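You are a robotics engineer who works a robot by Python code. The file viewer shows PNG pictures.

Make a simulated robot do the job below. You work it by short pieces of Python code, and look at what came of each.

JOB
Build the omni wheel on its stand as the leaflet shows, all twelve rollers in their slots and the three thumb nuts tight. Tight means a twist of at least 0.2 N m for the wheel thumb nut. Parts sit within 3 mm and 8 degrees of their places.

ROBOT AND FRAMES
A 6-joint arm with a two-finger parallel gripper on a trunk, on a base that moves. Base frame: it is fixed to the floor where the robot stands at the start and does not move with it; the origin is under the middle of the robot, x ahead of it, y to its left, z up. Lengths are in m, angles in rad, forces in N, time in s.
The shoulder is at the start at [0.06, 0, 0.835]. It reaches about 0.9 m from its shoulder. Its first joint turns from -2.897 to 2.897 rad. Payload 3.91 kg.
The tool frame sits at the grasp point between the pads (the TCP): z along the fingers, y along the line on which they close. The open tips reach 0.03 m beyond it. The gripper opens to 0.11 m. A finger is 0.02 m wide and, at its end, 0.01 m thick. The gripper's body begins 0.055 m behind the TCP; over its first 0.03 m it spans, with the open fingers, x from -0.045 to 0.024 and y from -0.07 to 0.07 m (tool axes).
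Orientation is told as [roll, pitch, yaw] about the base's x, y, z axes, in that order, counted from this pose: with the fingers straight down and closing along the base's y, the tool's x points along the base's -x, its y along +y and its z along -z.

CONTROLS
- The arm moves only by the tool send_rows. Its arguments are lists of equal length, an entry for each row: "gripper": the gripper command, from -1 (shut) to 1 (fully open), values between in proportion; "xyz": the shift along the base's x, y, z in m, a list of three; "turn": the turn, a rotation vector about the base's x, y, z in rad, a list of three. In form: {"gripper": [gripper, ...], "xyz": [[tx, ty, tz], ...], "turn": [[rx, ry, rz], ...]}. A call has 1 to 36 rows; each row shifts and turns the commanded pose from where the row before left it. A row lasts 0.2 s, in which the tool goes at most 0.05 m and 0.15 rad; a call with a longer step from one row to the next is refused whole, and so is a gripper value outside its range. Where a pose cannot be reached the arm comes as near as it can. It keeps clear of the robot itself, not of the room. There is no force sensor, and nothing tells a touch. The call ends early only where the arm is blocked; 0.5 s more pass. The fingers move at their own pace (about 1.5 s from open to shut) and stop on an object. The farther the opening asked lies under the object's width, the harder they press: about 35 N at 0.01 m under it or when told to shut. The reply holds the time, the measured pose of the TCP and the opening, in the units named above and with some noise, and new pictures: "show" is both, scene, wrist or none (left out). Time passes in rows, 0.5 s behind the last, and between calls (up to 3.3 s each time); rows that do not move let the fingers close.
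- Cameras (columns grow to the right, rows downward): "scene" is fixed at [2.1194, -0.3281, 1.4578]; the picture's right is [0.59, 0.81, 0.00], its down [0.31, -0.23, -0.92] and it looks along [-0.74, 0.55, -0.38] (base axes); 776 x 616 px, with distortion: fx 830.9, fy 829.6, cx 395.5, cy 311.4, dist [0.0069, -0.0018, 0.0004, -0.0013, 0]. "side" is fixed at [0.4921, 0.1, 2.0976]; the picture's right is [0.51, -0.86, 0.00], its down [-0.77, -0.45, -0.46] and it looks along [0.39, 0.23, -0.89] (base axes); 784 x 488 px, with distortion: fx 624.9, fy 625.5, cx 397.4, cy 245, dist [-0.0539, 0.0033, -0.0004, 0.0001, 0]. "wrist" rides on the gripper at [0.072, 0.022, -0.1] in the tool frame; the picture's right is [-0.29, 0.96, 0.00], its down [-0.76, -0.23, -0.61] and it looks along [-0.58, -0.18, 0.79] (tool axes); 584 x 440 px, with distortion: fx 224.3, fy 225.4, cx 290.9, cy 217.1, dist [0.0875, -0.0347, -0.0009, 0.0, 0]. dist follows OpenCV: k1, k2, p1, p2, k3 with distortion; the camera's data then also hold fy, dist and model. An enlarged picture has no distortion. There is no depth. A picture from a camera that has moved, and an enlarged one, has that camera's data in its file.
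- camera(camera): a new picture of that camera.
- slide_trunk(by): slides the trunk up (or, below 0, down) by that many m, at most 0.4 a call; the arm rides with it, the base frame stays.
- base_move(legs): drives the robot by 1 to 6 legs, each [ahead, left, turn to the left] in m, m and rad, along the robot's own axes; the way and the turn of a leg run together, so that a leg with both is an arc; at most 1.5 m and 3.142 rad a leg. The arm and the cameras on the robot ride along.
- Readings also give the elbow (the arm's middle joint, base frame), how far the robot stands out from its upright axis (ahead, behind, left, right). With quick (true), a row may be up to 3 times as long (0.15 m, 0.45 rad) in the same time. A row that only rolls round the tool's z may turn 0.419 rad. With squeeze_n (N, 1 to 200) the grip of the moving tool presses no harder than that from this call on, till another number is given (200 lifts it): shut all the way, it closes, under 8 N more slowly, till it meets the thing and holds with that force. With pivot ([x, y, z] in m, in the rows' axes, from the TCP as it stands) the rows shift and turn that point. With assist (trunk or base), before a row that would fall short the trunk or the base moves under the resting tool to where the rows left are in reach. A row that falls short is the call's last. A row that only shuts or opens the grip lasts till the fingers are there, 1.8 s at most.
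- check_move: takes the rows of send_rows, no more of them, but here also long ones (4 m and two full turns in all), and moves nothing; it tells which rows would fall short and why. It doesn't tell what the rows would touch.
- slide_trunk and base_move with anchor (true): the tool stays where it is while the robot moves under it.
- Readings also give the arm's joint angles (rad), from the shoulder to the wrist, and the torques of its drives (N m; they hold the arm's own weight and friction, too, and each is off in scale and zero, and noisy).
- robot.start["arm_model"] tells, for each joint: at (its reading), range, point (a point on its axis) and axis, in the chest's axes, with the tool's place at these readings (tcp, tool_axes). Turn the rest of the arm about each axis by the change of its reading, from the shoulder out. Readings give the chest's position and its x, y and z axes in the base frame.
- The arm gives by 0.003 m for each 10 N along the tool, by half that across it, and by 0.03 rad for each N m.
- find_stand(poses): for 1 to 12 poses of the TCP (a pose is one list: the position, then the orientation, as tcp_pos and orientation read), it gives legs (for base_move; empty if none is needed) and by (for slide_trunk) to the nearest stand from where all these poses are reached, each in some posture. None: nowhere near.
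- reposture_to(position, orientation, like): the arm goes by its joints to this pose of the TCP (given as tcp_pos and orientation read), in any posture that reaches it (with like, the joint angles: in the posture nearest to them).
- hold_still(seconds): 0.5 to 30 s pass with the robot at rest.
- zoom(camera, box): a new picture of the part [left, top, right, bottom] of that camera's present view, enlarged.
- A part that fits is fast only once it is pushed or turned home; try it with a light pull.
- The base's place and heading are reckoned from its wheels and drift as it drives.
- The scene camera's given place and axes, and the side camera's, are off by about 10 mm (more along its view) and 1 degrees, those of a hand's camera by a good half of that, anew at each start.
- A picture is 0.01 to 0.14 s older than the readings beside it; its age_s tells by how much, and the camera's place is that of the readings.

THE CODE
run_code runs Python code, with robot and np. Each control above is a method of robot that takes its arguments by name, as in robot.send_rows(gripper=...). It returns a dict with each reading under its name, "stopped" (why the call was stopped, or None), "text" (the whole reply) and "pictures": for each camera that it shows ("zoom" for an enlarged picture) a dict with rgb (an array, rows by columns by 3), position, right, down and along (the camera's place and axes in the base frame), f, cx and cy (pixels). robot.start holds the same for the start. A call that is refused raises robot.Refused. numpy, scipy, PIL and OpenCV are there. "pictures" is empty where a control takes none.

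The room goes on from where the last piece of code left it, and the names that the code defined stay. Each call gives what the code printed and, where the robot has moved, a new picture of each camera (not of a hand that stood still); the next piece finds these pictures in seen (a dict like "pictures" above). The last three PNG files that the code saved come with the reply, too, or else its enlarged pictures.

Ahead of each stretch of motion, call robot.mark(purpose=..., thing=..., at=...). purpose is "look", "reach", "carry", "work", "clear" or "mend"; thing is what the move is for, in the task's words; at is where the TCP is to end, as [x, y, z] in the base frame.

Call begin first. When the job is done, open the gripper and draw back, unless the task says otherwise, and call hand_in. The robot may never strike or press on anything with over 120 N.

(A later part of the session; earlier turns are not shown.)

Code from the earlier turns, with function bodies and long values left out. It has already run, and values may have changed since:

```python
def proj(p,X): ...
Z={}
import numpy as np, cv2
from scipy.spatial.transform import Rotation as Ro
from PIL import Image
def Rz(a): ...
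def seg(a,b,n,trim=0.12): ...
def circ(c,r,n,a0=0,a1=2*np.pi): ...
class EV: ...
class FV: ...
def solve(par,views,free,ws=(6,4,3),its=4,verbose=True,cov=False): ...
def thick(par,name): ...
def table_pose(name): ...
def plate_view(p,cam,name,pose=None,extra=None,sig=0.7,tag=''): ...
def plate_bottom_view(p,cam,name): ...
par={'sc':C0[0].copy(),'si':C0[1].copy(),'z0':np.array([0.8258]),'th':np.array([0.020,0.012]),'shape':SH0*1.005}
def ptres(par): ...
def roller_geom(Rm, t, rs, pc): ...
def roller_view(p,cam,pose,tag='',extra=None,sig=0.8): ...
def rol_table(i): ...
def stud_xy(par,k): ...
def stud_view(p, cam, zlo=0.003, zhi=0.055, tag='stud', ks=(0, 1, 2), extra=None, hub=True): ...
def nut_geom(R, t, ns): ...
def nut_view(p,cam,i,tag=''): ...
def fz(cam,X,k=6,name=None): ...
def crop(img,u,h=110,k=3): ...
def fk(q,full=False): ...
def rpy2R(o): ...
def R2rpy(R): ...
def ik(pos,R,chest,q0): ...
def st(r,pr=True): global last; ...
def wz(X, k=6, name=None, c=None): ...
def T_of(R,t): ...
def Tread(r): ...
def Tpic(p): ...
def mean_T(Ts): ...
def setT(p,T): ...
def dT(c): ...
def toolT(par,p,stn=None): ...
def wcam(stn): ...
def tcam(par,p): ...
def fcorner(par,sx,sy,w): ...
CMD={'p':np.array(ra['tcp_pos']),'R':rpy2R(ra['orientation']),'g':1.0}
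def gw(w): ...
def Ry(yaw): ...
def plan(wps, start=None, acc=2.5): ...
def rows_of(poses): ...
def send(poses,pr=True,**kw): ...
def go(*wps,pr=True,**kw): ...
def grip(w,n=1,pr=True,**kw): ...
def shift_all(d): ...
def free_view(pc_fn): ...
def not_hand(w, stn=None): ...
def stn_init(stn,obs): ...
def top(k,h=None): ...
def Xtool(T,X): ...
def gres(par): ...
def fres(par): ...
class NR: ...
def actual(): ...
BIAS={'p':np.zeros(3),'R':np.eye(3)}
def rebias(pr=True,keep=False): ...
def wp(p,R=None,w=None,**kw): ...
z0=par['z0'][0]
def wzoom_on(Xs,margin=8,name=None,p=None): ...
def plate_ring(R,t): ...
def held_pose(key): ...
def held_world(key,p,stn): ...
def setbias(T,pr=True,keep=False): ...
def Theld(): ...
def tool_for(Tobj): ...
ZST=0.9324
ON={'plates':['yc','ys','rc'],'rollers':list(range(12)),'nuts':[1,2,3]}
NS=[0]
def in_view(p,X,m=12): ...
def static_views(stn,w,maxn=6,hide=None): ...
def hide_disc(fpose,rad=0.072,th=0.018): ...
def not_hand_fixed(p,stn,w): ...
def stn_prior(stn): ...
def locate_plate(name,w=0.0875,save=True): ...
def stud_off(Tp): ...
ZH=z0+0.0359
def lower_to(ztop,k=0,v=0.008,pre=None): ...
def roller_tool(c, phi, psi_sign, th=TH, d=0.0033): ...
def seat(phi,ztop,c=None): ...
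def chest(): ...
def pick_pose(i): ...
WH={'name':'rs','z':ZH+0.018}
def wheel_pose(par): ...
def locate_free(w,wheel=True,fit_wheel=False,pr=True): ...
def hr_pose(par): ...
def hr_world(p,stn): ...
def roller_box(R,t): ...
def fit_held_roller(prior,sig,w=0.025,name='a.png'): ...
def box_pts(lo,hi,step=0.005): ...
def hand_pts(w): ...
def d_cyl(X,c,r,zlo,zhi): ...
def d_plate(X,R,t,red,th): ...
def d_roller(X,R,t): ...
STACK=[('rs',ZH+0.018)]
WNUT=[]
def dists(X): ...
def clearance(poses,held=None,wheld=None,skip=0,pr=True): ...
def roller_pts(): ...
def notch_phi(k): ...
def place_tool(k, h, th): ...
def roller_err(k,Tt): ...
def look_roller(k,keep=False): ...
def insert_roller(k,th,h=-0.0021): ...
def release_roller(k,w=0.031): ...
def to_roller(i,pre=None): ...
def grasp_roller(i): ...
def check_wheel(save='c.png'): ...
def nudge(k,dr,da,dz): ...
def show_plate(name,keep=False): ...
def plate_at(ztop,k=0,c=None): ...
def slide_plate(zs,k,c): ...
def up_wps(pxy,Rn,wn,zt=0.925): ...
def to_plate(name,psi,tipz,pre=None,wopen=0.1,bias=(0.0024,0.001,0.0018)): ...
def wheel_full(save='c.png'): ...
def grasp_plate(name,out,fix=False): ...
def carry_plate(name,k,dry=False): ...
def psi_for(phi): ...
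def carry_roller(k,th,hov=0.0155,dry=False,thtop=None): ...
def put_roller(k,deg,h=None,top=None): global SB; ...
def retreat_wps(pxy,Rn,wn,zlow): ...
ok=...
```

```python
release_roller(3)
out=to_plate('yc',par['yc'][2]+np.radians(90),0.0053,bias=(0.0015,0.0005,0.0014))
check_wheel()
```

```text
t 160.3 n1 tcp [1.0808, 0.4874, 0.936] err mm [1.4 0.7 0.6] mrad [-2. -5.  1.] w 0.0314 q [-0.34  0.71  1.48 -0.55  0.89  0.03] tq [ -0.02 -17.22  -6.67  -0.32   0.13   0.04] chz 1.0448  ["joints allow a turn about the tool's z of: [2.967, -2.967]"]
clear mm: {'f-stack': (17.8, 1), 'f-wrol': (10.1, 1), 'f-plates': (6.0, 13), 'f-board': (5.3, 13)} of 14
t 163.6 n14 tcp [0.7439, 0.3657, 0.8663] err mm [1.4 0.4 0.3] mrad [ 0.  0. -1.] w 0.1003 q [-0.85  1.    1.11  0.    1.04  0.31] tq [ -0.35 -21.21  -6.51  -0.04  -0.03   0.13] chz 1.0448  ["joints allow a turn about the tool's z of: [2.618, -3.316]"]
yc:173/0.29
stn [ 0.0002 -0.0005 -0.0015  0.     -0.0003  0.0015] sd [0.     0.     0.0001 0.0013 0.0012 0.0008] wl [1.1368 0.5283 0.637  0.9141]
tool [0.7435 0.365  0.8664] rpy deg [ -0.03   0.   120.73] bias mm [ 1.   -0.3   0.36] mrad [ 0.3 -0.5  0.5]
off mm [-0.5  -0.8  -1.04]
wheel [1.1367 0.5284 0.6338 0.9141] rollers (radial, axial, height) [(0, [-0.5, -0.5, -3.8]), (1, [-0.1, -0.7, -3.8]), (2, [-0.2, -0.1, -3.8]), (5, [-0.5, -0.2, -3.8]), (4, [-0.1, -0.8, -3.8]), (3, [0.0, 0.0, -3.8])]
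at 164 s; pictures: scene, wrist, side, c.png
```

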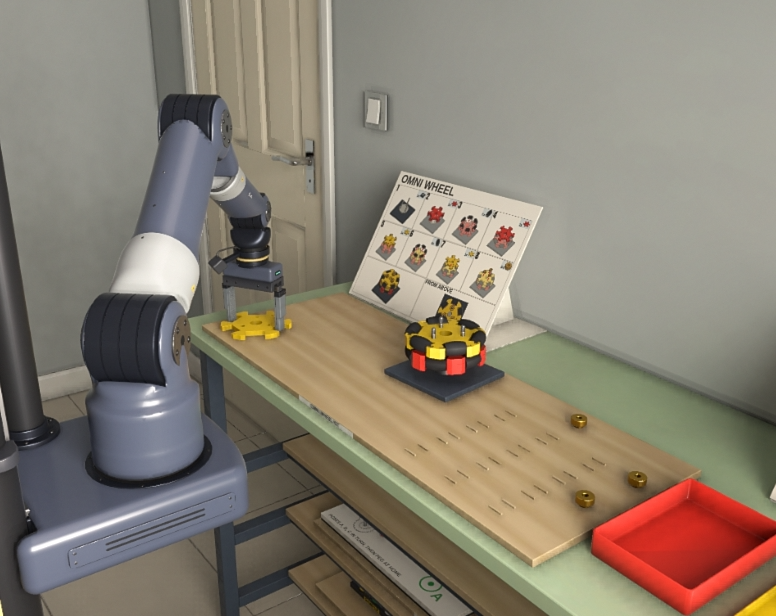

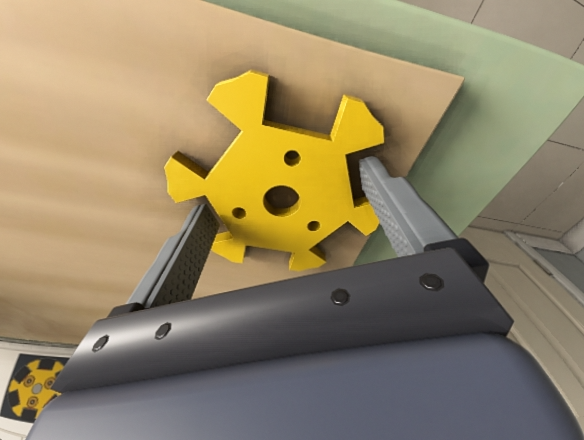

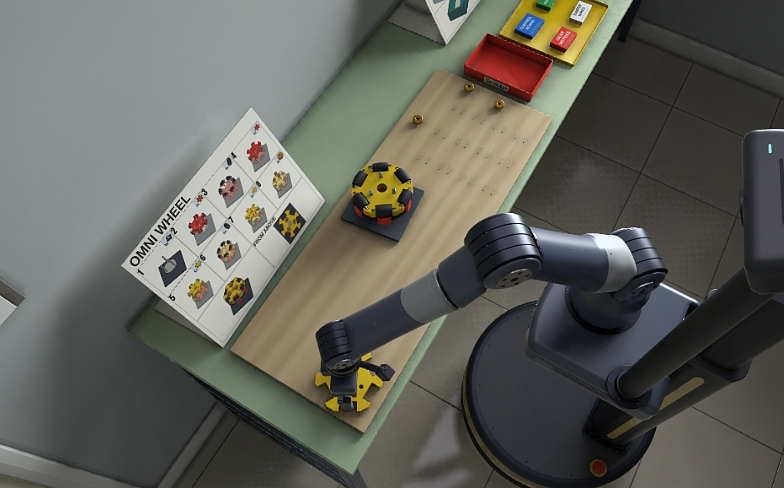

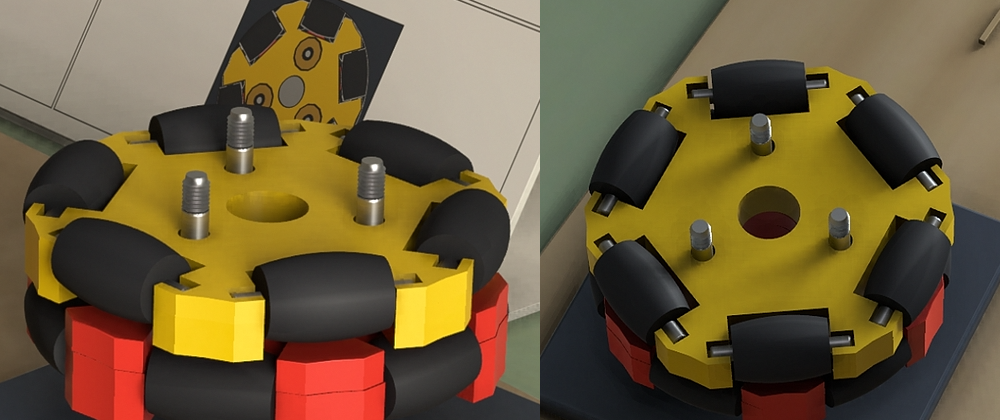

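```python
if grasp_plate('yc',out):
    print(np.degrees(R2rpy(tool_for(plate_at(0.95,0))[:3,:3]))); BIAS['p']+=[0.0005,0.0005,0.0008]
    if carry_plate('yc',0): Tt,Tp=show_plate('yc')
```

```text
t 164.4 n1 tcp [0.7439, 0.3657, 0.8666] err mm [1.4 0.4 0.6] mrad [ 1. -1. -1.] w 0.0872 q [-0.85  1.    1.1   0.    1.04  0.31] tq [ -0.32 -20.63  -6.55  -0.05  -0.06   0.12] chz 1.0448  ["joints allow a turn about the tool's z of: [2.618, -3.316]"]
sc:163/0.40 si:59/0.26 held:150/0.33
h [-0.0004 -0.0002  0.0247 -0.0005 -0.0007 -0.0003] fixed-only minus joint mm [ 0.  0. -0.] stn [ 0.0001 -0.0005 -0.0014 -0.0002  0.0001  0.001 ]
tool [0.7434 0.3651 0.8666] rpy deg [ -0.05   0.09 120.77] bias mm [ 0.93 -0.25  0.54] mrad [-0.9 -1.5  1.2]
grip depth mm 5.29 plate z 0.8419
[ -0.06254583   0.04234704 126.68689597]
clear mm: {'h-studs': (5.5, 14), 'f-studs': (14.2, 14), 'h-wrol': (14.9, 14), 'f-wrol': (19.7, 14)} of 15
t 167.8 n15 tcp [1.1376, 0.5281, 0.9726] err mm [2.5 0.  0.7] mrad [ 3. -4.  2.] w 0.0872 q [-0.06  0.78  1.16 -0.    1.21 -0.59] tq [ -0.76 -19.52  -7.53  -0.07  -0.07   0.15] chz 1.0442  ["joints allow a turn about the tool's z of: [3.491, -2.269]"]
sc:178/0.57 si:103/0.69 held:150/0.34
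h [-0.0004 -0.0002  0.0247 -0.0004 -0.0006 -0.0009] fixed-only minus joint mm [ 0.65  0.35 -1.39] stn [-0.0005 -0.0006 -0.0022  0.0009 -0.0004 -0.0004]
tool [1.1375 0.5286 0.9731] rpy deg [ -0.29   0.15 126.9 ] bias mm [2.42 0.49 1.21] mrad [ 1.  -4.3  0.7]
plate [1.1376 0.529  0.9484] [-0.11 -0.24 36.92] hole-stud mm [[1.06, 0.32], [1.09, 0.1], [1.27, 0.24]]
at 168 s; pictures: scene, wrist, side, a.png, b.png
```

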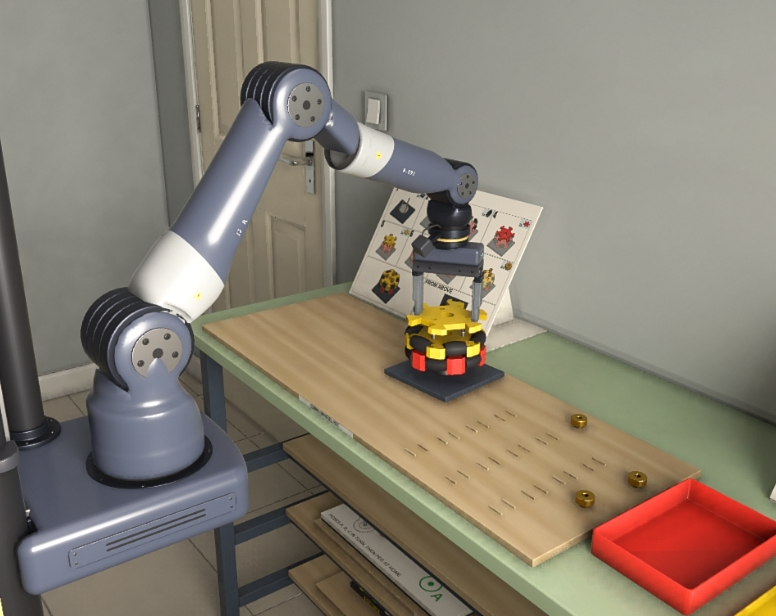

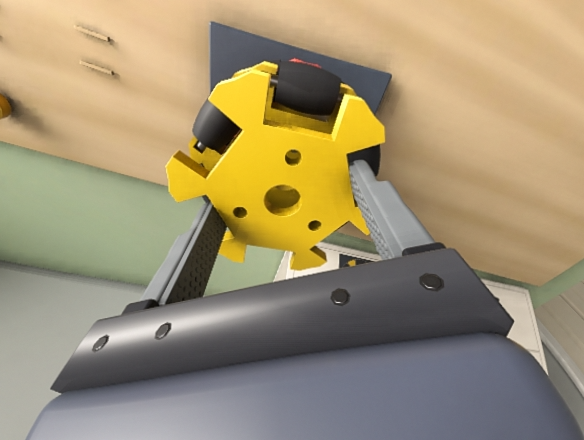

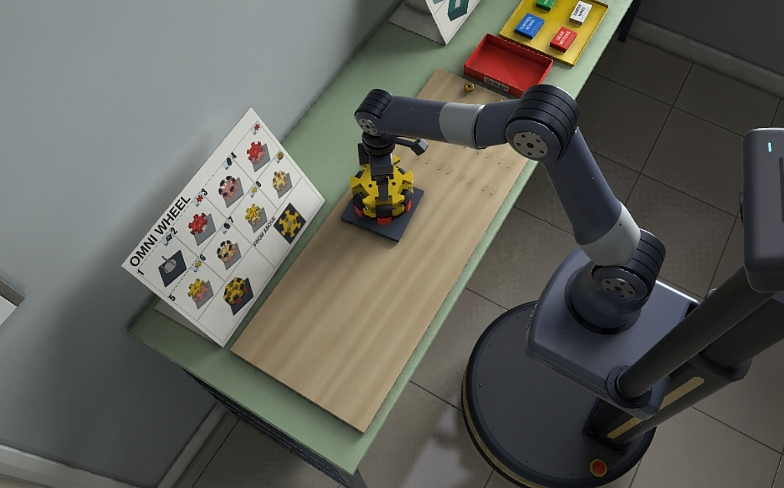

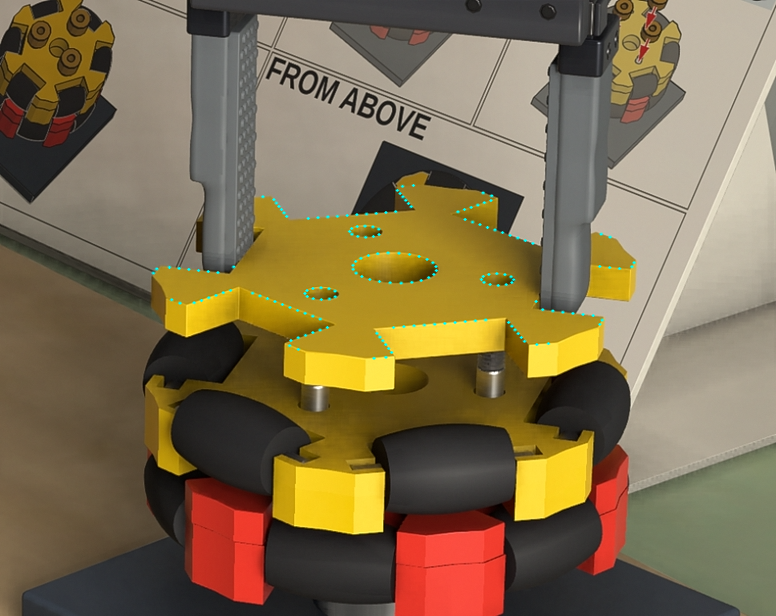

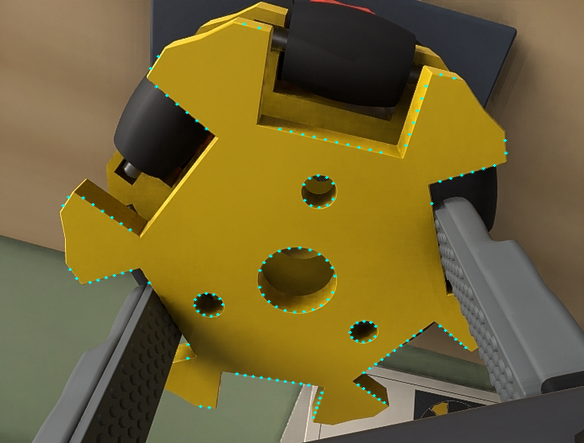

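```python
def locate_plate(name,w=0.0875,save=True):
    NS[0]+=1; stn='s%d'%NS[0]; par[stn]=np.zeros(6)
    p=robot.camera(camera='wrist')['pictures']['wrist']
    hw=held_world('h',p,stn); zh=wzoom_on(plate_ring(*hw(par)),p=p)
    vh=plate_view(zh,tcam,name,held_pose('h'),not_hand(w),tag='held'); solve(par,[vh],['h'],ws=(7,4,3),verbose=False)
    t=hw(par)[1]; vf=[plate_view(fz(c,t-[0,0,0.01]),c[:2],name,hw,not_hand_fixed(p,stn,w),tag=c[:2]) for c in('scene','side')]
    best=None
    for dz in(0,-0.001,-0.002):
        par[stn]=np.array([0,0,dz,0,0,0.]); solve(par,vf+[stn_prior(stn)],[stn],ws=(9,6,4,3,3),verbose=False)
        sc=sum((np.abs(v.res(par))<1).sum() for v in vf)
        if best is None or sc>best[0]: best=(sc,par[stn].copy())
    par[stn]=best[1]; solve(par,vf+[vh,stn_prior(stn)],[stn,'h'],ws=(3,3)); b=hw(par); print('h',par['h'].round(4))
    if save: Image.fromarray(vf[0].show(par)).save('a.png'); Image.fromarray(vh.show(par)).save('b.png')
    return toolT(par,p,stn),T_of(*b)
Tt,Tp=show_plate('yc')
ctr=np.array([1.1366,0.5286,0.631]); BIAS['p']+=[0.0001,0,0.0003]
if np.abs(stud_off(Tp)).max()<1.6:
    dz=slide_plate([0.9455,0.9435,0.9410,0.9375,0.9345,0.9325],0,ctr)
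    Tt,Tp=show_plate('yc',keep=True); print('cover bottom above plate mm',(Tp[2,3]-0.0098-0.9141)*1e3,'tips',(Tt[2,3]-0.03-0.9141)*1e3)
```

```text
sc:178/0.48 si:104/0.65 held:150/0.35
h [-0.0003 -0.0002  0.0247 -0.0005 -0.0005 -0.001 ]
tool [1.1374 0.5285 0.9731] rpy deg [ -0.29   0.15 126.9 ] bias mm [2.35 0.45 1.25] mrad [ 0.8 -4.3  0.8]
plate [1.1375 0.5289 0.9484] [-0.12 -0.22 36.93] hole-stud mm [[1.0, 0.27], [1.03, 0.04], [1.21, 0.18]]
t 169.2 n6 tcp [1.1372, 0.5284, 0.9569] err mm [3.  0.6 1.3] mrad [ 1. -9.  1.] w 0.0872 q [-0.06  0.8   1.17 -0.    1.18 -0.57] tq [ -0.06 -19.21  -7.92   0.01  -0.07   0.08] chz 1.0442  ["joints allow a turn about the tool's z of: [3.491, -2.443]"]
dz mm -0.3
sc:176/0.56 si:104/0.33 held:150/0.25
h [-0.0004 -0.0002  0.0246 -0.0005 -0.0015 -0.0011]
tool [1.1361 0.5284 0.9573] rpy deg [ -0.33   0.33 126.07] bias mm [1.9  0.64 1.65] mrad [ -0.7 -11.1  -0.1]
plate [1.1362 0.5288 0.9326] [-0.24 -0.27 36.11] hole-stud mm [[-0.02, -0.26], [-0.08, 0.25], [-0.49, -0.05]]
cover bottom above plate mm 8.732086168728891 tips 13.170894754289343
at 169 s; pictures: scene, wrist, side, a.png, b.png
```

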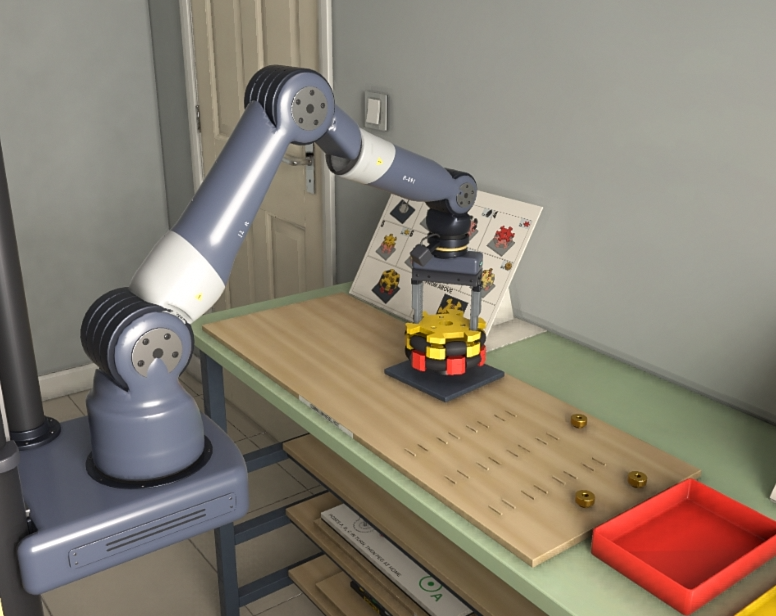

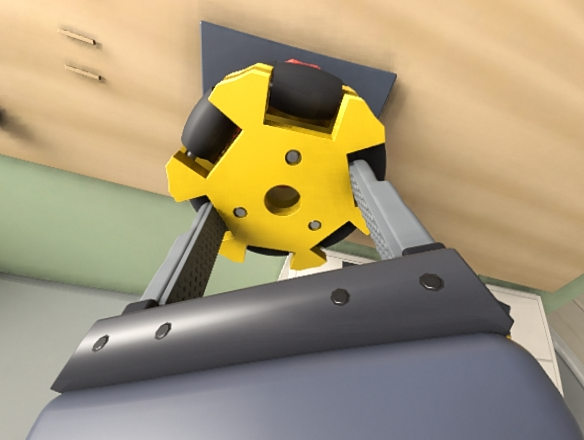

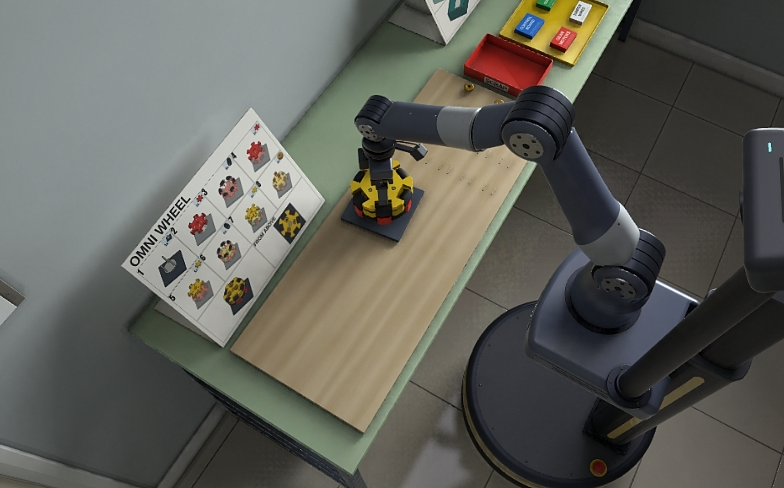

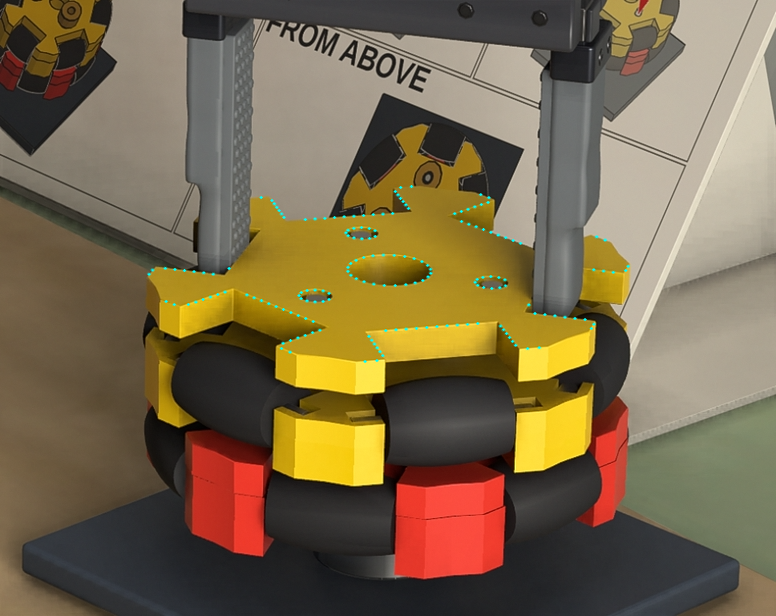

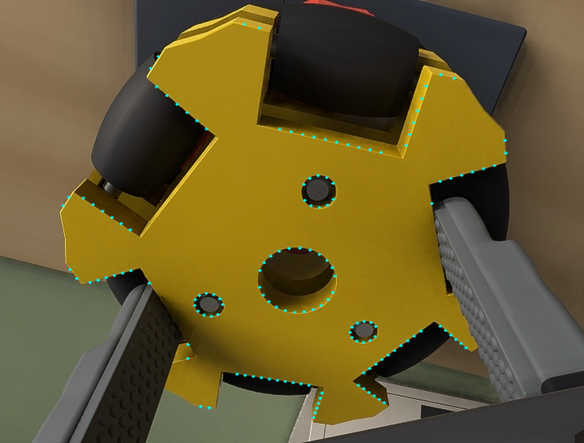

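```python
send([(CMD['p']+np.array([0.0005,-0.0002,dz]),CMD['R'],CMD['g']) for dz in(-0.002,-0.0042)])
Tt,Tp=show_plate('yc'); print('cover bottom above plate mm',(Tp[2,3]-0.0098-0.9141)*1e3,'tips',(Tt[2,3]-0.03-0.9141)*1e3)
```

```text
t 170.0 n2 tcp [1.1362, 0.5283, 0.9529] err mm [1.5 0.7 1.5] mrad [ 1. -9.  1.] w 0.0872 q [-0.06  0.8   1.18 -0.01  1.16 -0.57] tq [ -0.69 -19.41  -6.99   0.07   0.05   0.13] chz 1.0442  ["joints allow a turn about the tool's z of: [3.491, -2.443]"]
sc:175/0.62 si:105/0.36 held:146/0.26
h [-0.0004 -0.0001  0.0247 -0.0001 -0.0008 -0.001 ]
tool [1.1362 0.528  0.9533] rpy deg [ -0.34   0.25 126.08] bias mm [1.48 0.39 1.91] mrad [  0.6 -10.5  -0.1]
plate [1.1362 0.5284 0.9287] [-0.2  -0.3  36.11] hole-stud mm [[0.02, -0.65], [-0.03, -0.13], [-0.45, -0.44]]
cover bottom above plate mm 4.76427814053082 tips 9.227976617417921
at 170 s; pictures: scene, wrist, side, a.png, b.png
```

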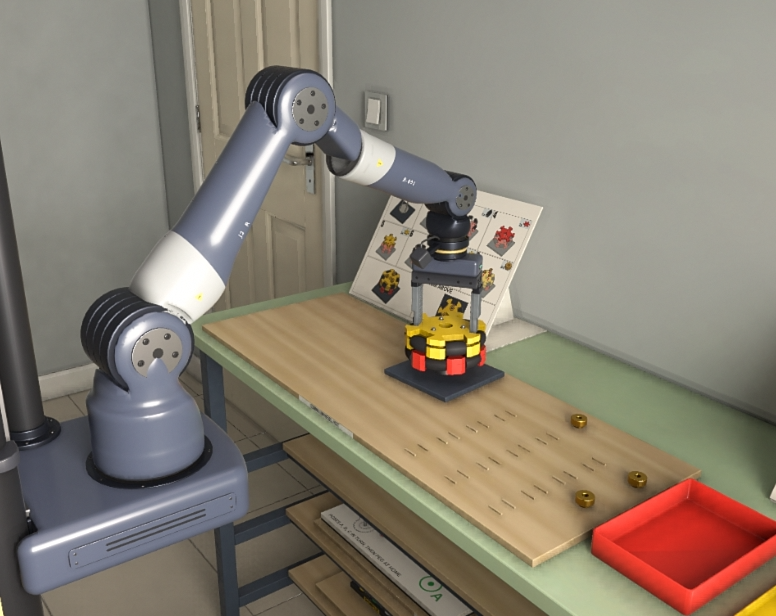

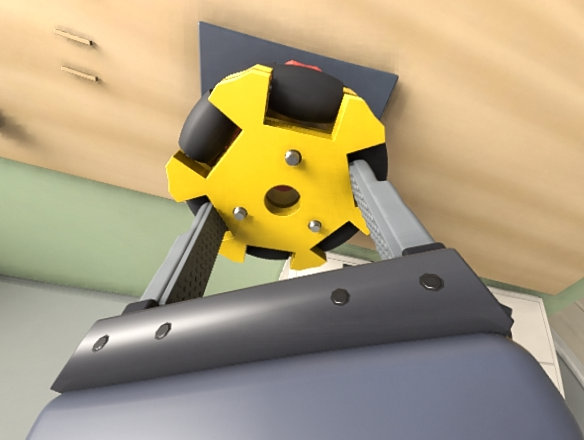

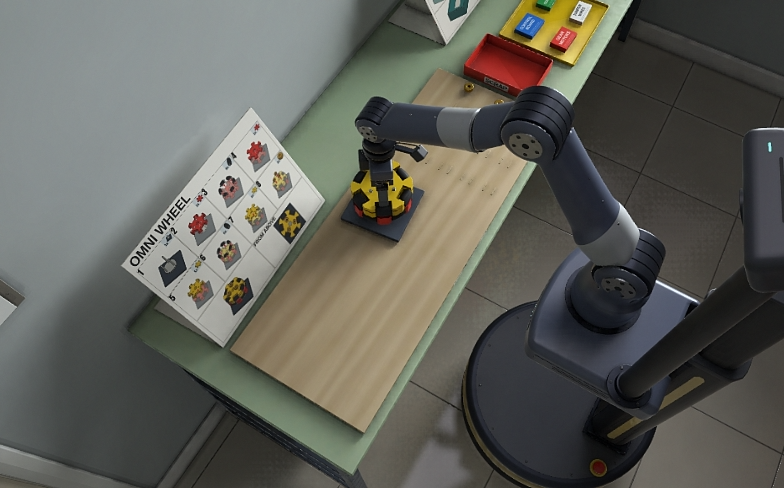

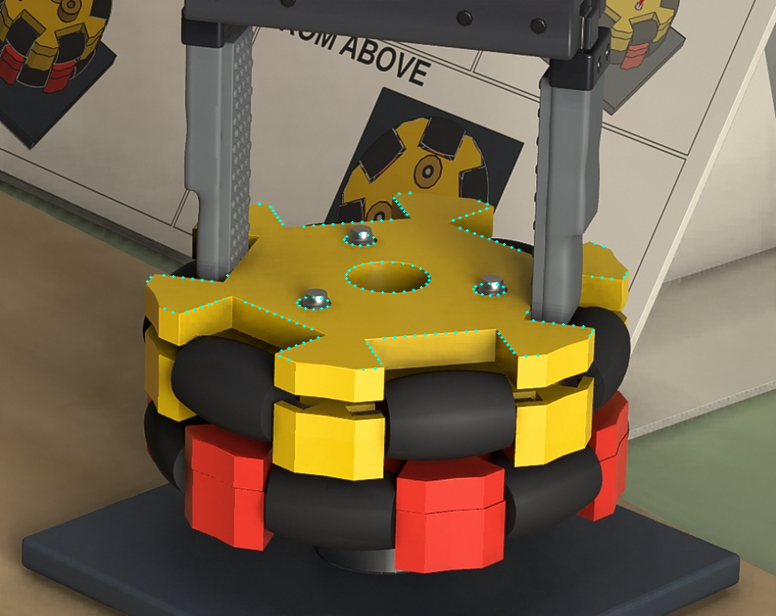

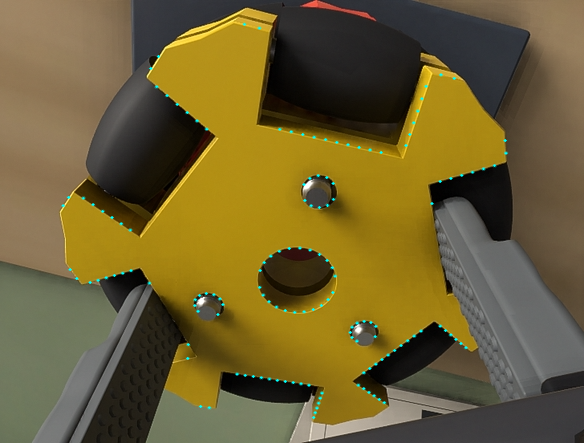

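```python
robot.mark(purpose='clear',thing='yellow cover plate',at=[1.136,0.528,0.985])
grip(0.094)
STACK.append(('yc',ZH+0.056)); WH['name']='yc'; par['wl']=np.array([1.1363,0.5284,0.630,ZH+0.0558])
YAW={'v':None}
def yaw_near(target,base,step=np.pi/6): return base+np.round((target-base)/step)*step
def nut_edges(R,t,pc):
    # t: top centre. outline of the 12-sided head and the hole
    rh,ap=0.0043,0.01245; h=ap*np.tan(np.pi/12); Xs=[];Ts=[];ok=[]; c=(pc['position']-t)@R
    X,T=circ((0,0,0),rh,20); Xs.append(X);Ts.append(-T);ok.append(np.ones(20,bool))
    for k in range(12):
        Q=Rz(k*np.pi/6); f=(c@Q[:,0]-ap)/np.linalg.norm(c[:2])
        X,T=seg((ap,-h,-0.0002),(ap,h,-0.0002),4,0.2); Xs.append(X@Q.T);Ts.append(T@Q.T);ok.append(np.full(4,abs(f)>0.1))
        X,T=seg((ap,-h,-0.0097),(ap,h,-0.0097),4,0.2); Xs.append(X@Q.T);Ts.append(T@Q.T);ok.append(np.full(4,f>0.15))
    return np.vstack(Xs)@R.T+t,np.vstack(Ts)@R.T,np.concatenate(ok)
def nut_view2(p,cam,pose,extra=None,sig=1.0,tag=''):
    def geom(par,pc): return nut_edges(*pose(par),pc)[:2]
    def sel(par,pc,X,T):
        m=nut_edges(*pose(par),pc)[2]; return m&extra(par,pc,X,T) if extra else m
    return EV(p,cam,geom,sel,sig,tag)
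def nut_table(i): return lambda par:(Rz(par['n%d'%i][2]),np.r_[par['n%d'%i][:2],z0+0.015])
def nut_box(t): return np.array([t+[a,b,c] for a in(-.016,.016) for b in(-.016,.016) for c in(-.015,0.002)])
NG=0.0047   # finger tips above the nut's foot
def to_nut(i,pre):
    psi=yaw_near(np.radians(195),par['n%d'%i][2]); pp=np.r_[par['n%d'%i][:2],z0+NG+0.03]; Rp=Ry(psi)
    ps=pre(pp,psi)
    o=clearance(ps,skip=1); cm=robot.check_move(**rows_of(ps[:36]))['text']
    if 'every row is in reach' not in cm or min([v[0] for k,v in o.items() if not(k in('f-wrol','f-stack','f-studs','f-wnut') and v[1]<3)]+[1])<0.002: print('NOT RUN',cm); return False
    robot.mark(purpose='reach',thing='thumb nut',at=[float(x) for x in pp]); send(ps); YAW['v']=psi; return pp,Rp
def yaw_path(y0,y1,us): return [Ry(y0+(y1-y0)*u) for u in us]
def pre1(pp,psi):
    p0=CMD['p']+BIAS['p']; zc_=0.985; d=pp[:2]-p0[:2]; Rs=yaw_path(np.radians(126),psi,[0.45])
    w=[dict(p=np.r_[p0[:2],zc_]-BIAS['p'],v=0.03,b=0.014),dict(p=np.r_[p0[:2]+0.45*d,zc_]-BIAS['p'],R=Rs[0],g=gw(0.068),b=0.04)]
    BIAS.update(p=np.array([0.002,0.0005,0.0012]),R=np.eye(3))
    return plan(w+[wp(np.r_[pp[:2],0.925],Ry(psi),0.04,b=0.025),wp(pp+[0,0,0.014],Ry(psi),0.04,b=0.002,v=0.03),wp(pp,Ry(psi),0.04,v=0.008)])
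def locate_by_nut(pose,w,save='a.png',others=()):
    NS[0]+=1; stn='s%d'%NS[0]; par[stn]=np.zeros(6); p=robot.camera(camera='wrist')['pictures']['wrist']
    v=nut_view2(wzoom_on(nut_box(pose(par)[1]),p=p),wcam(stn),pose,not_hand(w),tag='nut'); vs=[v]
    for o in others:
        B=nut_box(o(par)[1])
        if in_view(p,B).all(): vs.append(nut_view2(wzoom_on(B,p=p),wcam(stn),o,not_hand(w),tag='nut2'))
    sd=solve(par,vs+[stn_prior(stn)],[stn],ws=(16,10,6,4),cov=True); print('stn',(par[stn]*1e3).round(2),'sd',(sd[stn]*1e3).round(2))
    if save: Image.fromarray(v.show(par)).save(save)
    return toolT(par,p,stn)
# refit the nuts on the board with the better outline
for i in(1,2,3):
    vs=[nut_view2(Z[c+'_n%d'%i],c,nut_table(i),tag=c) for c in('sc','si')]; a=par['n%d'%i].copy(); solve(par,vs,['n%d'%i],ws=(3,2)); print(i,a.round(4),par['n%d'%i].round(4))
out=to_nut(1,pre1)
if out:
    T=locate_by_nut(nut_table(1),0.04); setbias(T); print('off mm',((T[:3,3]-out[0])*1e3).round(2))
wheel_full()
```

```text
t 170.5 n1 tcp [1.1366, 0.5284, 0.9529] err mm [1.9 0.8 1.5] mrad [ 5. -5.  0.] w 0.094 q [-0.06  0.8   1.18  0.    1.16 -0.58] tq [ -0.61 -18.21  -6.4   -0.01   0.01   0.13] chz 1.0442  ["joints allow a turn about the tool's z of: [3.491, -2.443]"]
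sc:87/0.57 si:90/0.36
1 [ 1.3961  0.5863 -0.1891] [ 1.3961  0.5862 -0.215 ]
sc:84/0.60 si:84/0.35
2 [ 1.5569  0.5252 -0.0131] [ 1.5569  0.525  -0.0267]
sc:92/0.47 si:80/0.31
3 [ 1.5469  0.4308 -0.1243] [ 1.5469  0.4306 -0.1454]
clear mm: {'f-studs': (17.4, 1), 'f-stack': (16.5, 1), 'f-wrol': (17.1, 1), 'f-nuts': (7.1, 12), 'f-board': (4.7, 13)} of 14
t 173.9 n14 tcp [1.3959, 0.5852, 0.8642] err mm [ 1.8 -0.5 -1.4] mrad [ 1. -1. -6.] w 0.0403 q [ 0.37  1.2   0.7   0.    1.24 -2.24] tq [ -0.26 -23.85  -7.47  -0.06  -0.1    0.14] chz 1.0444  ["joints allow a turn about the tool's z of: [5.236, -0.698]"]
nut:84/0.64
stn [ 0.65  0.57  0.34 -0.16 -0.69 -0.56] sd [0.09 0.06 0.15 1.89 1.85 1.97]
tool [1.3965 0.5853 0.8653] rpy deg [  -0.15    0.07 -162.73] bias mm [ 2.4  -0.36 -0.35] mrad [ 2.9 -0.4 -7.2]
off mm [ 0.4  -0.86 -1.55]
wsc:212/0.47 wsi:188/0.39
top plate [1.1368 0.5284 0.6336 0.9239] tilt deg [-0.02 -0.04] height over hub mm 55.91
at 174 s; pictures: scene, wrist, side, a.png, c.png
```

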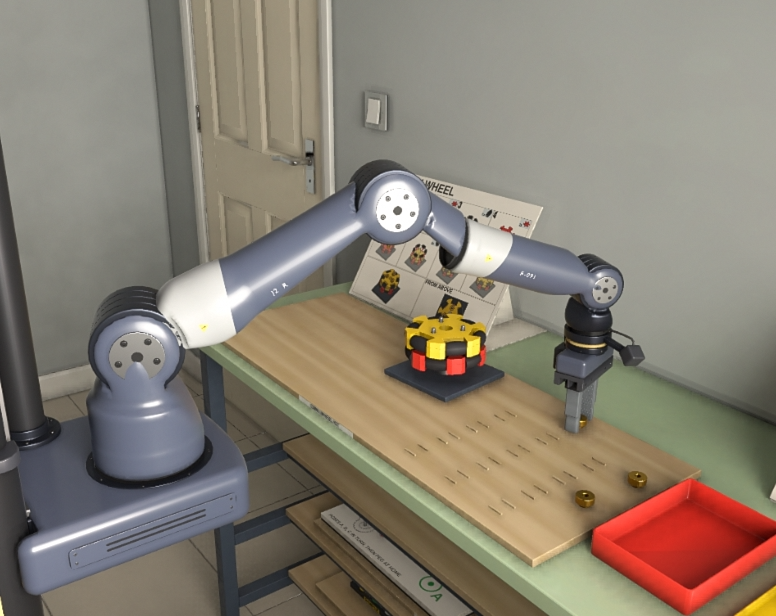

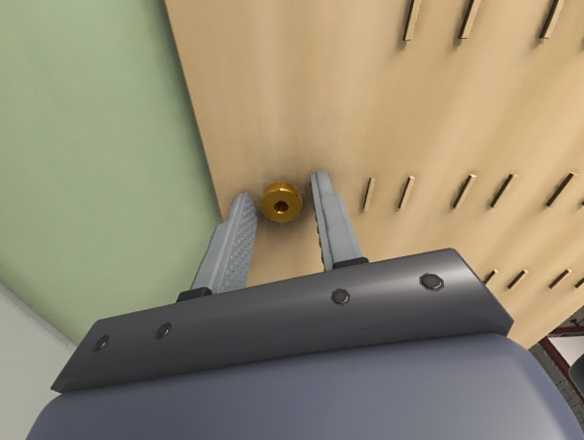

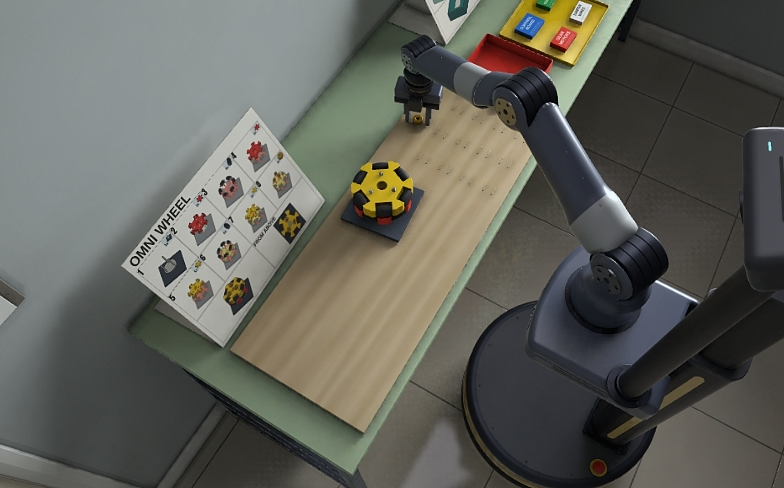

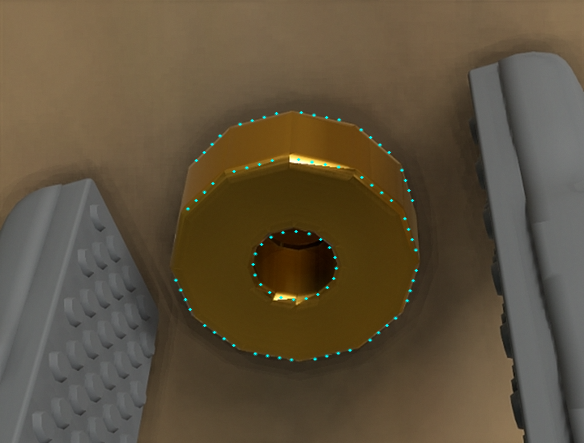

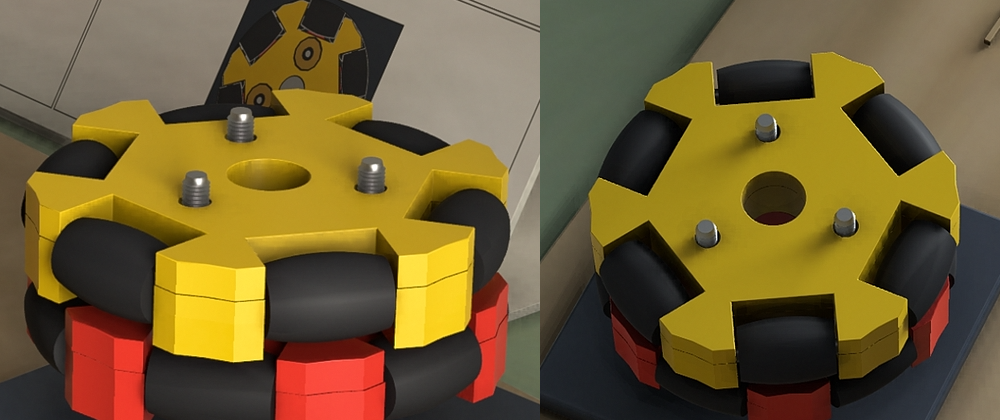

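```python
def hn_pose(par): c=par['hn']; return Ro.from_rotvec([c[4],c[5],0]).as_matrix()@np.diag([-1.,1,-1])@Rz(c[3]),c[:3]
def hn_world(p,stn):
    def f(par):
        T=toolT(par,p,stn); R,t=hn_pose(par); return T[:3,:3]@R,T[:3,:3]@t+T[:3,3]
    return f
def fit_held_nut(prior,sig,save='a.png'):
    p=robot.camera(camera='wrist')['pictures']['wrist']; par['hn']=np.array(prior,float); pr0=np.array(prior,float)
    z=wzoom_on(nut_box(hn_world(p,None)(par)[1]),p=p)
    def ex(par,pc,X,T): return np.abs(X[:,1])<0.0108
    v=nut_view2(z,tcam,hn_pose,ex,tag='hn'); pv=FV(lambda par:(par['hn']-pr0)/sig)
    solve(par,[v,pv],['hn'],ws=(12,8,5,4),verbose=False); r=v.res(par)
    print('held nut mm',(par['hn'][:3]*1e3).round(2),'deg',np.degrees(par['hn'][3:]).round(2),'n',len(r),'med',np.median(np.abs(r)).round(2))
    if save: Image.fromarray(v.show(par)).save(save)
    return v,pv
def grasp_nut(i,T):
    r=grip(0.0,squeeze_n=14); ON['nuts'].remove(i)
    ex=(np.linalg.inv(T)@np.r_[nut_table(i)(par)[1],1])[:3]; print('expected',(ex*1e3).round(2))
    fit_held_nut([ex[0],0,ex[2],0,0,0],np.array([.0005,.0003,.0005,.03,.005,.005])); return 0.022<r['grip_width']<0.027
PSI0=np.radians(255)
def nut_tool(k,zfoot,psi):
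    R=Ry(psi); return T_of(R,np.r_[stud_xy(par,k)[:2],zfoot+0.015]-R@par['hn'][:3])
def carry_nut(k,hov=0.004):
    Tg=nut_tool(k,ZST+hov,PSI0); p0=CMD['p']+BIAS['p']; d=Tg[:2,3]-p0[:2]; L=np.linalg.norm(d); zc_=Tg[2,3]+0.018; u=min(0.5,1-0.12/L)
    first=dict(p=CMD['p']+[0,0,0.6*(zc_-p0[2])],v=0.035,b=0.035); BIAS.update(p=np.array([0.0017,0.0005,0.0008]),R=np.eye(3))
    ps=plan([first,wp(np.r_[p0[:2]+u*d,zc_],Ry(YAW['v']+u*(PSI0-YAW['v'])),b=0.04),wp(np.r_[Tg[:2,3],zc_],Tg[:3,:3],b=0.012),wp(Tg[:3,3]+[0,0,0.004],Tg[:3,:3],v=0.02,b=0.001),wp(Tg[:3,3],Tg[:3,:3],v=0.003)])
    X=np.vstack([circ(par['hn'][:3]+[0,0,z],r,16)[0] for z,r in((0.015,0.008),(0.015,0.004),(0.01,0.013),(0,0.013))])
    o=clearance(ps,X,0.025,skip=2); cm=robot.check_move(**rows_of(ps))['text']
    if 'every row is in reach' not in cm or min([v[0] for v in o.values()]+[1])<0.002: print('NOT RUN',cm); return False
    robot.mark(purpose='carry',thing='thumb nut',at=[float(x) for x in nut_tool(k,ZST-0.0015,PSI0)[:3,3]]); send(ps); YAW['v']=PSI0; return True
def look_nut(k,w=0.025,held=True,keep=False,save=True):
    NS[0]+=1; stn='s%d'%NS[0]; par[stn]=np.zeros(6); p=robot.camera(camera='wrist')['pictures']['wrist']; X=plate_ring(*wheel_pose(par)); nh=not_hand(w); hw=hn_world(p,stn)
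    def ex(par,pc,X,T):
        m=nh(par,pc,X,T); cs=WNUT+[hw(par)[1]]
        for s in np.linspace(0.75,0.995,30):
            Y=pc['position']+(X-pc['position'])*s
            for c in cs: m&=d_cyl(Y,c,0.013,c[2]-0.015,c[2])>0.001
            for j in range(3): m&=d_cyl(Y,stud_xy(par,j),0.004,ZH,ZST)>0.0006
        return m
    v=plate_view(wzoom_on(X[in_view(p,X,0)],p=p),wcam(stn),WH['name'],wheel_pose,ex,tag='wheel')
    solve(par,[v,stn_prior(stn)],[stn],ws=(10,7,5,3,3),verbose=False)
    vh,pv=fit_held_nut(par['hn'].copy(),np.array([.001,.0003,.001,.05,.01,.01]),'a.png' if save else None); a=hw(par)[1]
    vf=[nut_view2(fz(c,a),c[:2],hw,not_hand_fixed(p,stn,w),sig=0.6,tag=c[:2]) for c in('scene','side')]
    solve(par,vf+[vh,pv],['hn'],ws=(4,3,2)); R,b=hw(par)
    Tt=toolT(par,p,stn); setbias(Tt,keep=keep); foot=b-0.015*R[:,2]
    e=np.r_[foot[:2]-stud_xy(par,k)[:2],foot[2]-par['wl'][3]]*1e3
    print('hn',(par['hn'][:3]*1e3).round(2),'fixed-wrist mm',((b-a)*1e3).round(2),'| foot off stud mm',e[:2].round(2),'foot above cover %.2f'%e[2],'tilt deg',np.degrees(R[:2,2]).round(2))
    if save: Image.fromarray(v.show(par)).save('b.png'); Image.fromarray(np.hstack([crop(x.show(par),proj(x.pc(par),b-[0,0,0.008])[0],100,3) for x in vf])).save('c.png')
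    return e,Tt
if grasp_nut(1,T) and carry_nut(0): e,Tt=look_nut(0)
```

```text
t 175.3 n1 tcp [1.3962, 0.585, 0.8647] err mm [ 2.1 -0.7 -0.9] mrad [-2. -1. -7.] w 0.0248 q [ 0.37  1.2   0.7   0.    1.25 -2.24] tq [ -0.58 -24.11  -7.46  -0.08  -0.08   0.14] chz 1.0444  ["joints allow a turn about the tool's z of: [5.236, -0.698]"]
expected [-0.15 -0.89 18.15]
held nut mm [-0.78  0.06 18.63] deg [-0.32  0.13  0.14] n 62 med 0.43
clear mm: {'h-studs': (4.0, 12), 'f-studs': (11.4, 12), 'h-stack': (12.4, 12), 'f-stack': (16.0, 12), 'f-wrol': (18.2, 12)} of 13
t 178.2 n13 tcp [1.1618, 0.5472, 0.9687] err mm [ 2.8  0.2 -0.5] mrad [-0.  3. -5.] w 0.0248 q [-0.01  0.83  1.08  0.    1.24 -2.87] tq [ -0.48 -19.86  -7.54  -0.09  -0.13   0.13] chz 1.0435  ["joints allow a turn about the tool's z of: [5.76, 0.0]"]
held nut mm [-0.94  0.08 18.52] deg [-1.13  0.54  1.97] n 62 med 0.73
sc:19/1.27 si:42/0.83 hn:50/0.46
tool [1.162  0.5467 0.9698] rpy deg [  -0.2     0.01 -105.34] bias mm [ 2.94 -0.31  0.55] mrad [ 1.   3.3 -5.9]
hn [-0.81 -0.01 18.66] fixed-wrist mm [-0.05  0.15 -0.13] | foot off stud mm [ 0.98 -0.66] foot above cover 12.18 tilt deg [ 0.45 -0.57]
at 178 s; pictures: scene, wrist, side, a.png, b.png, c.png
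```

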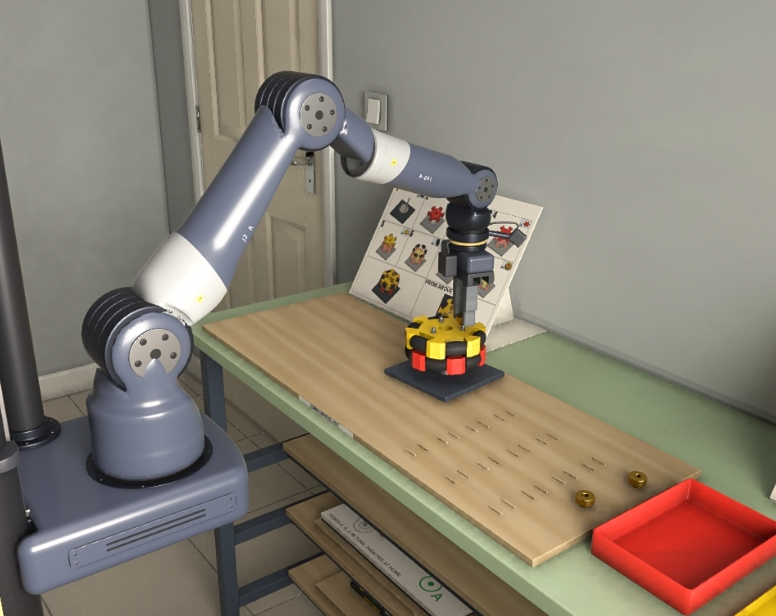

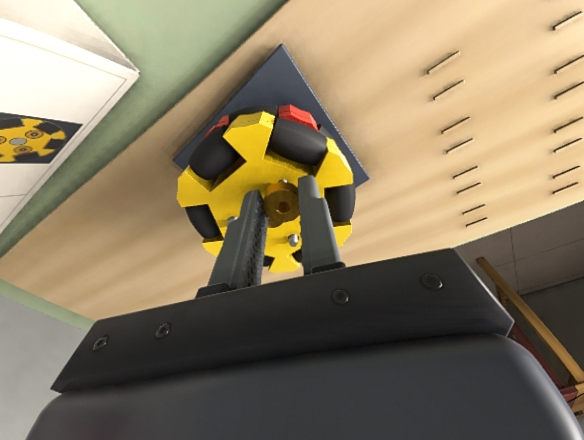

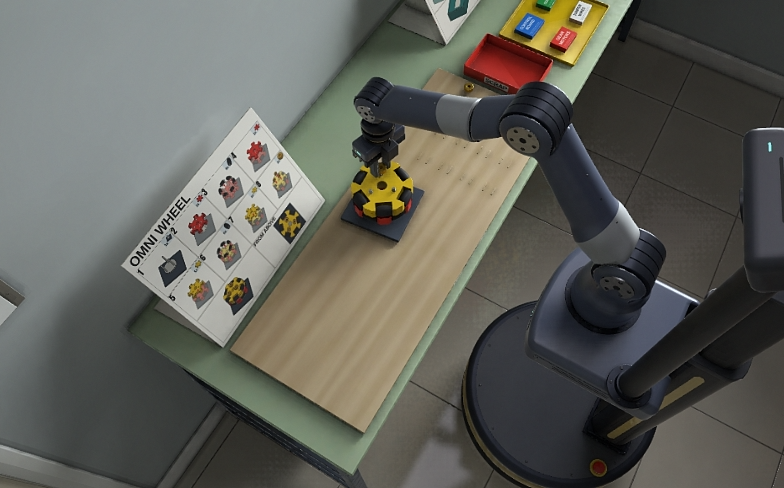

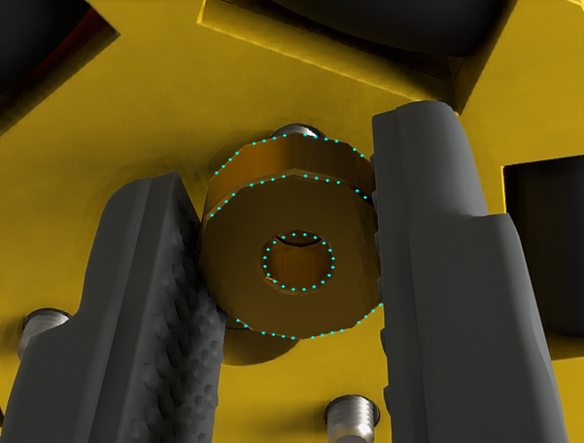

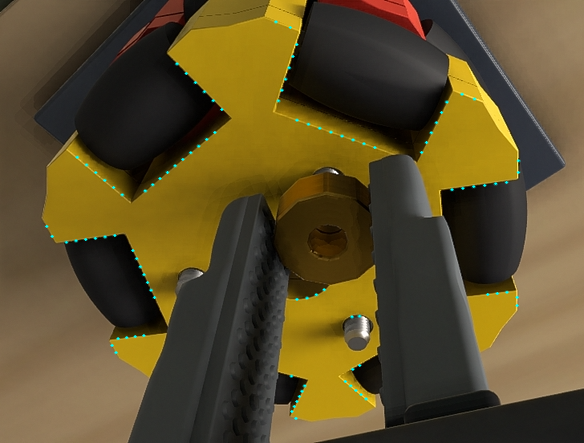

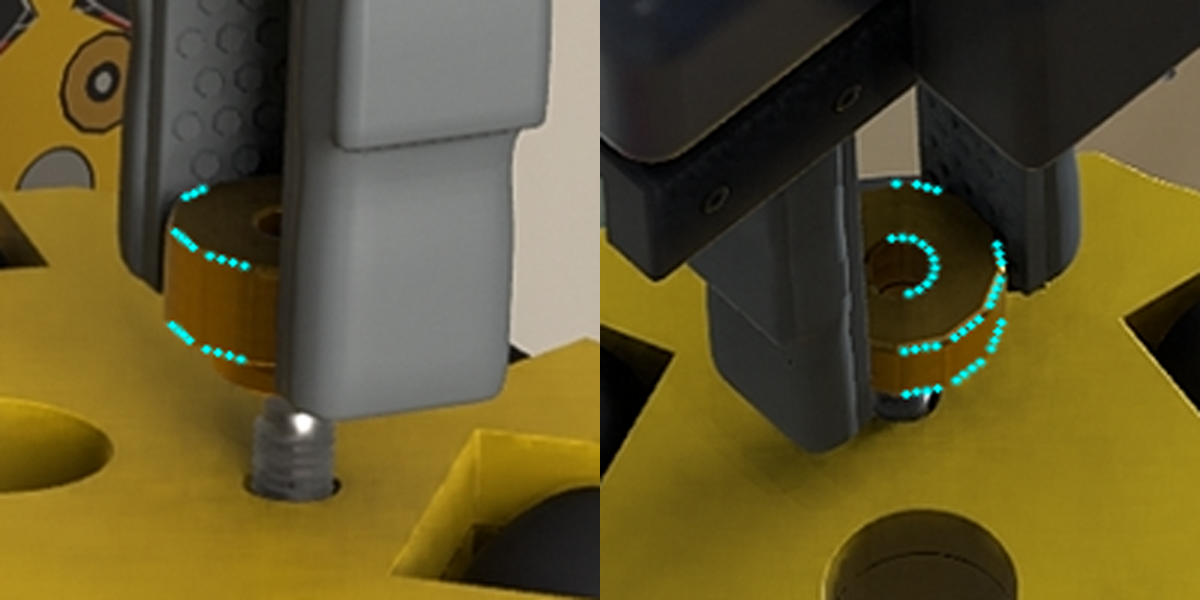

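```python
def set_nut(k,hs):
    send([(nut_tool(k,par['wl'][3]+h,PSI0)[:3,3]-BIAS['p'],CMD['R'],CMD['g']) for h in hs])
BIAS['p']+=[-0.0001,0.0001,0.0004]
set_nut(0,[0.0105,0.009,0.0075,0.0062,0.0058])
e,Tt=look_nut(0,keep=True)
```

```text
t 179.5 n5 tcp [1.1614, 0.5481, 0.9643] err mm [3.5 0.4 1.9] mrad [ 3.  2. -7.] w 0.0248 q [-0.01  0.84  1.07  0.    1.23 -2.86] tq [ -0.32 -18.79  -7.66   0.16  -0.1    0.08] chz 1.0435  ["joints allow a turn about the tool's z of: [5.76, 0.0]"]
held nut mm [-0.92  0.06 18.53] deg [-0.96  0.63  2.16] n 58 med 0.56
sc:19/0.80 si:43/0.57 hn:51/0.36
tool [1.1602 0.548  0.9652] rpy deg [  -0.06   -0.03 -105.37] bias mm [2.27 0.26 2.71] mrad [-0.3  1.1 -6.4]
hn [-0.89  0.02 18.69] fixed-wrist mm [-0.04  0.04 -0.17] | foot off stud mm [-0.73  0.77] foot above cover 7.53 tilt deg [ 0.54 -1.46]
at 180 s; pictures: scene, wrist, side, a.png, b.png, c.png
```

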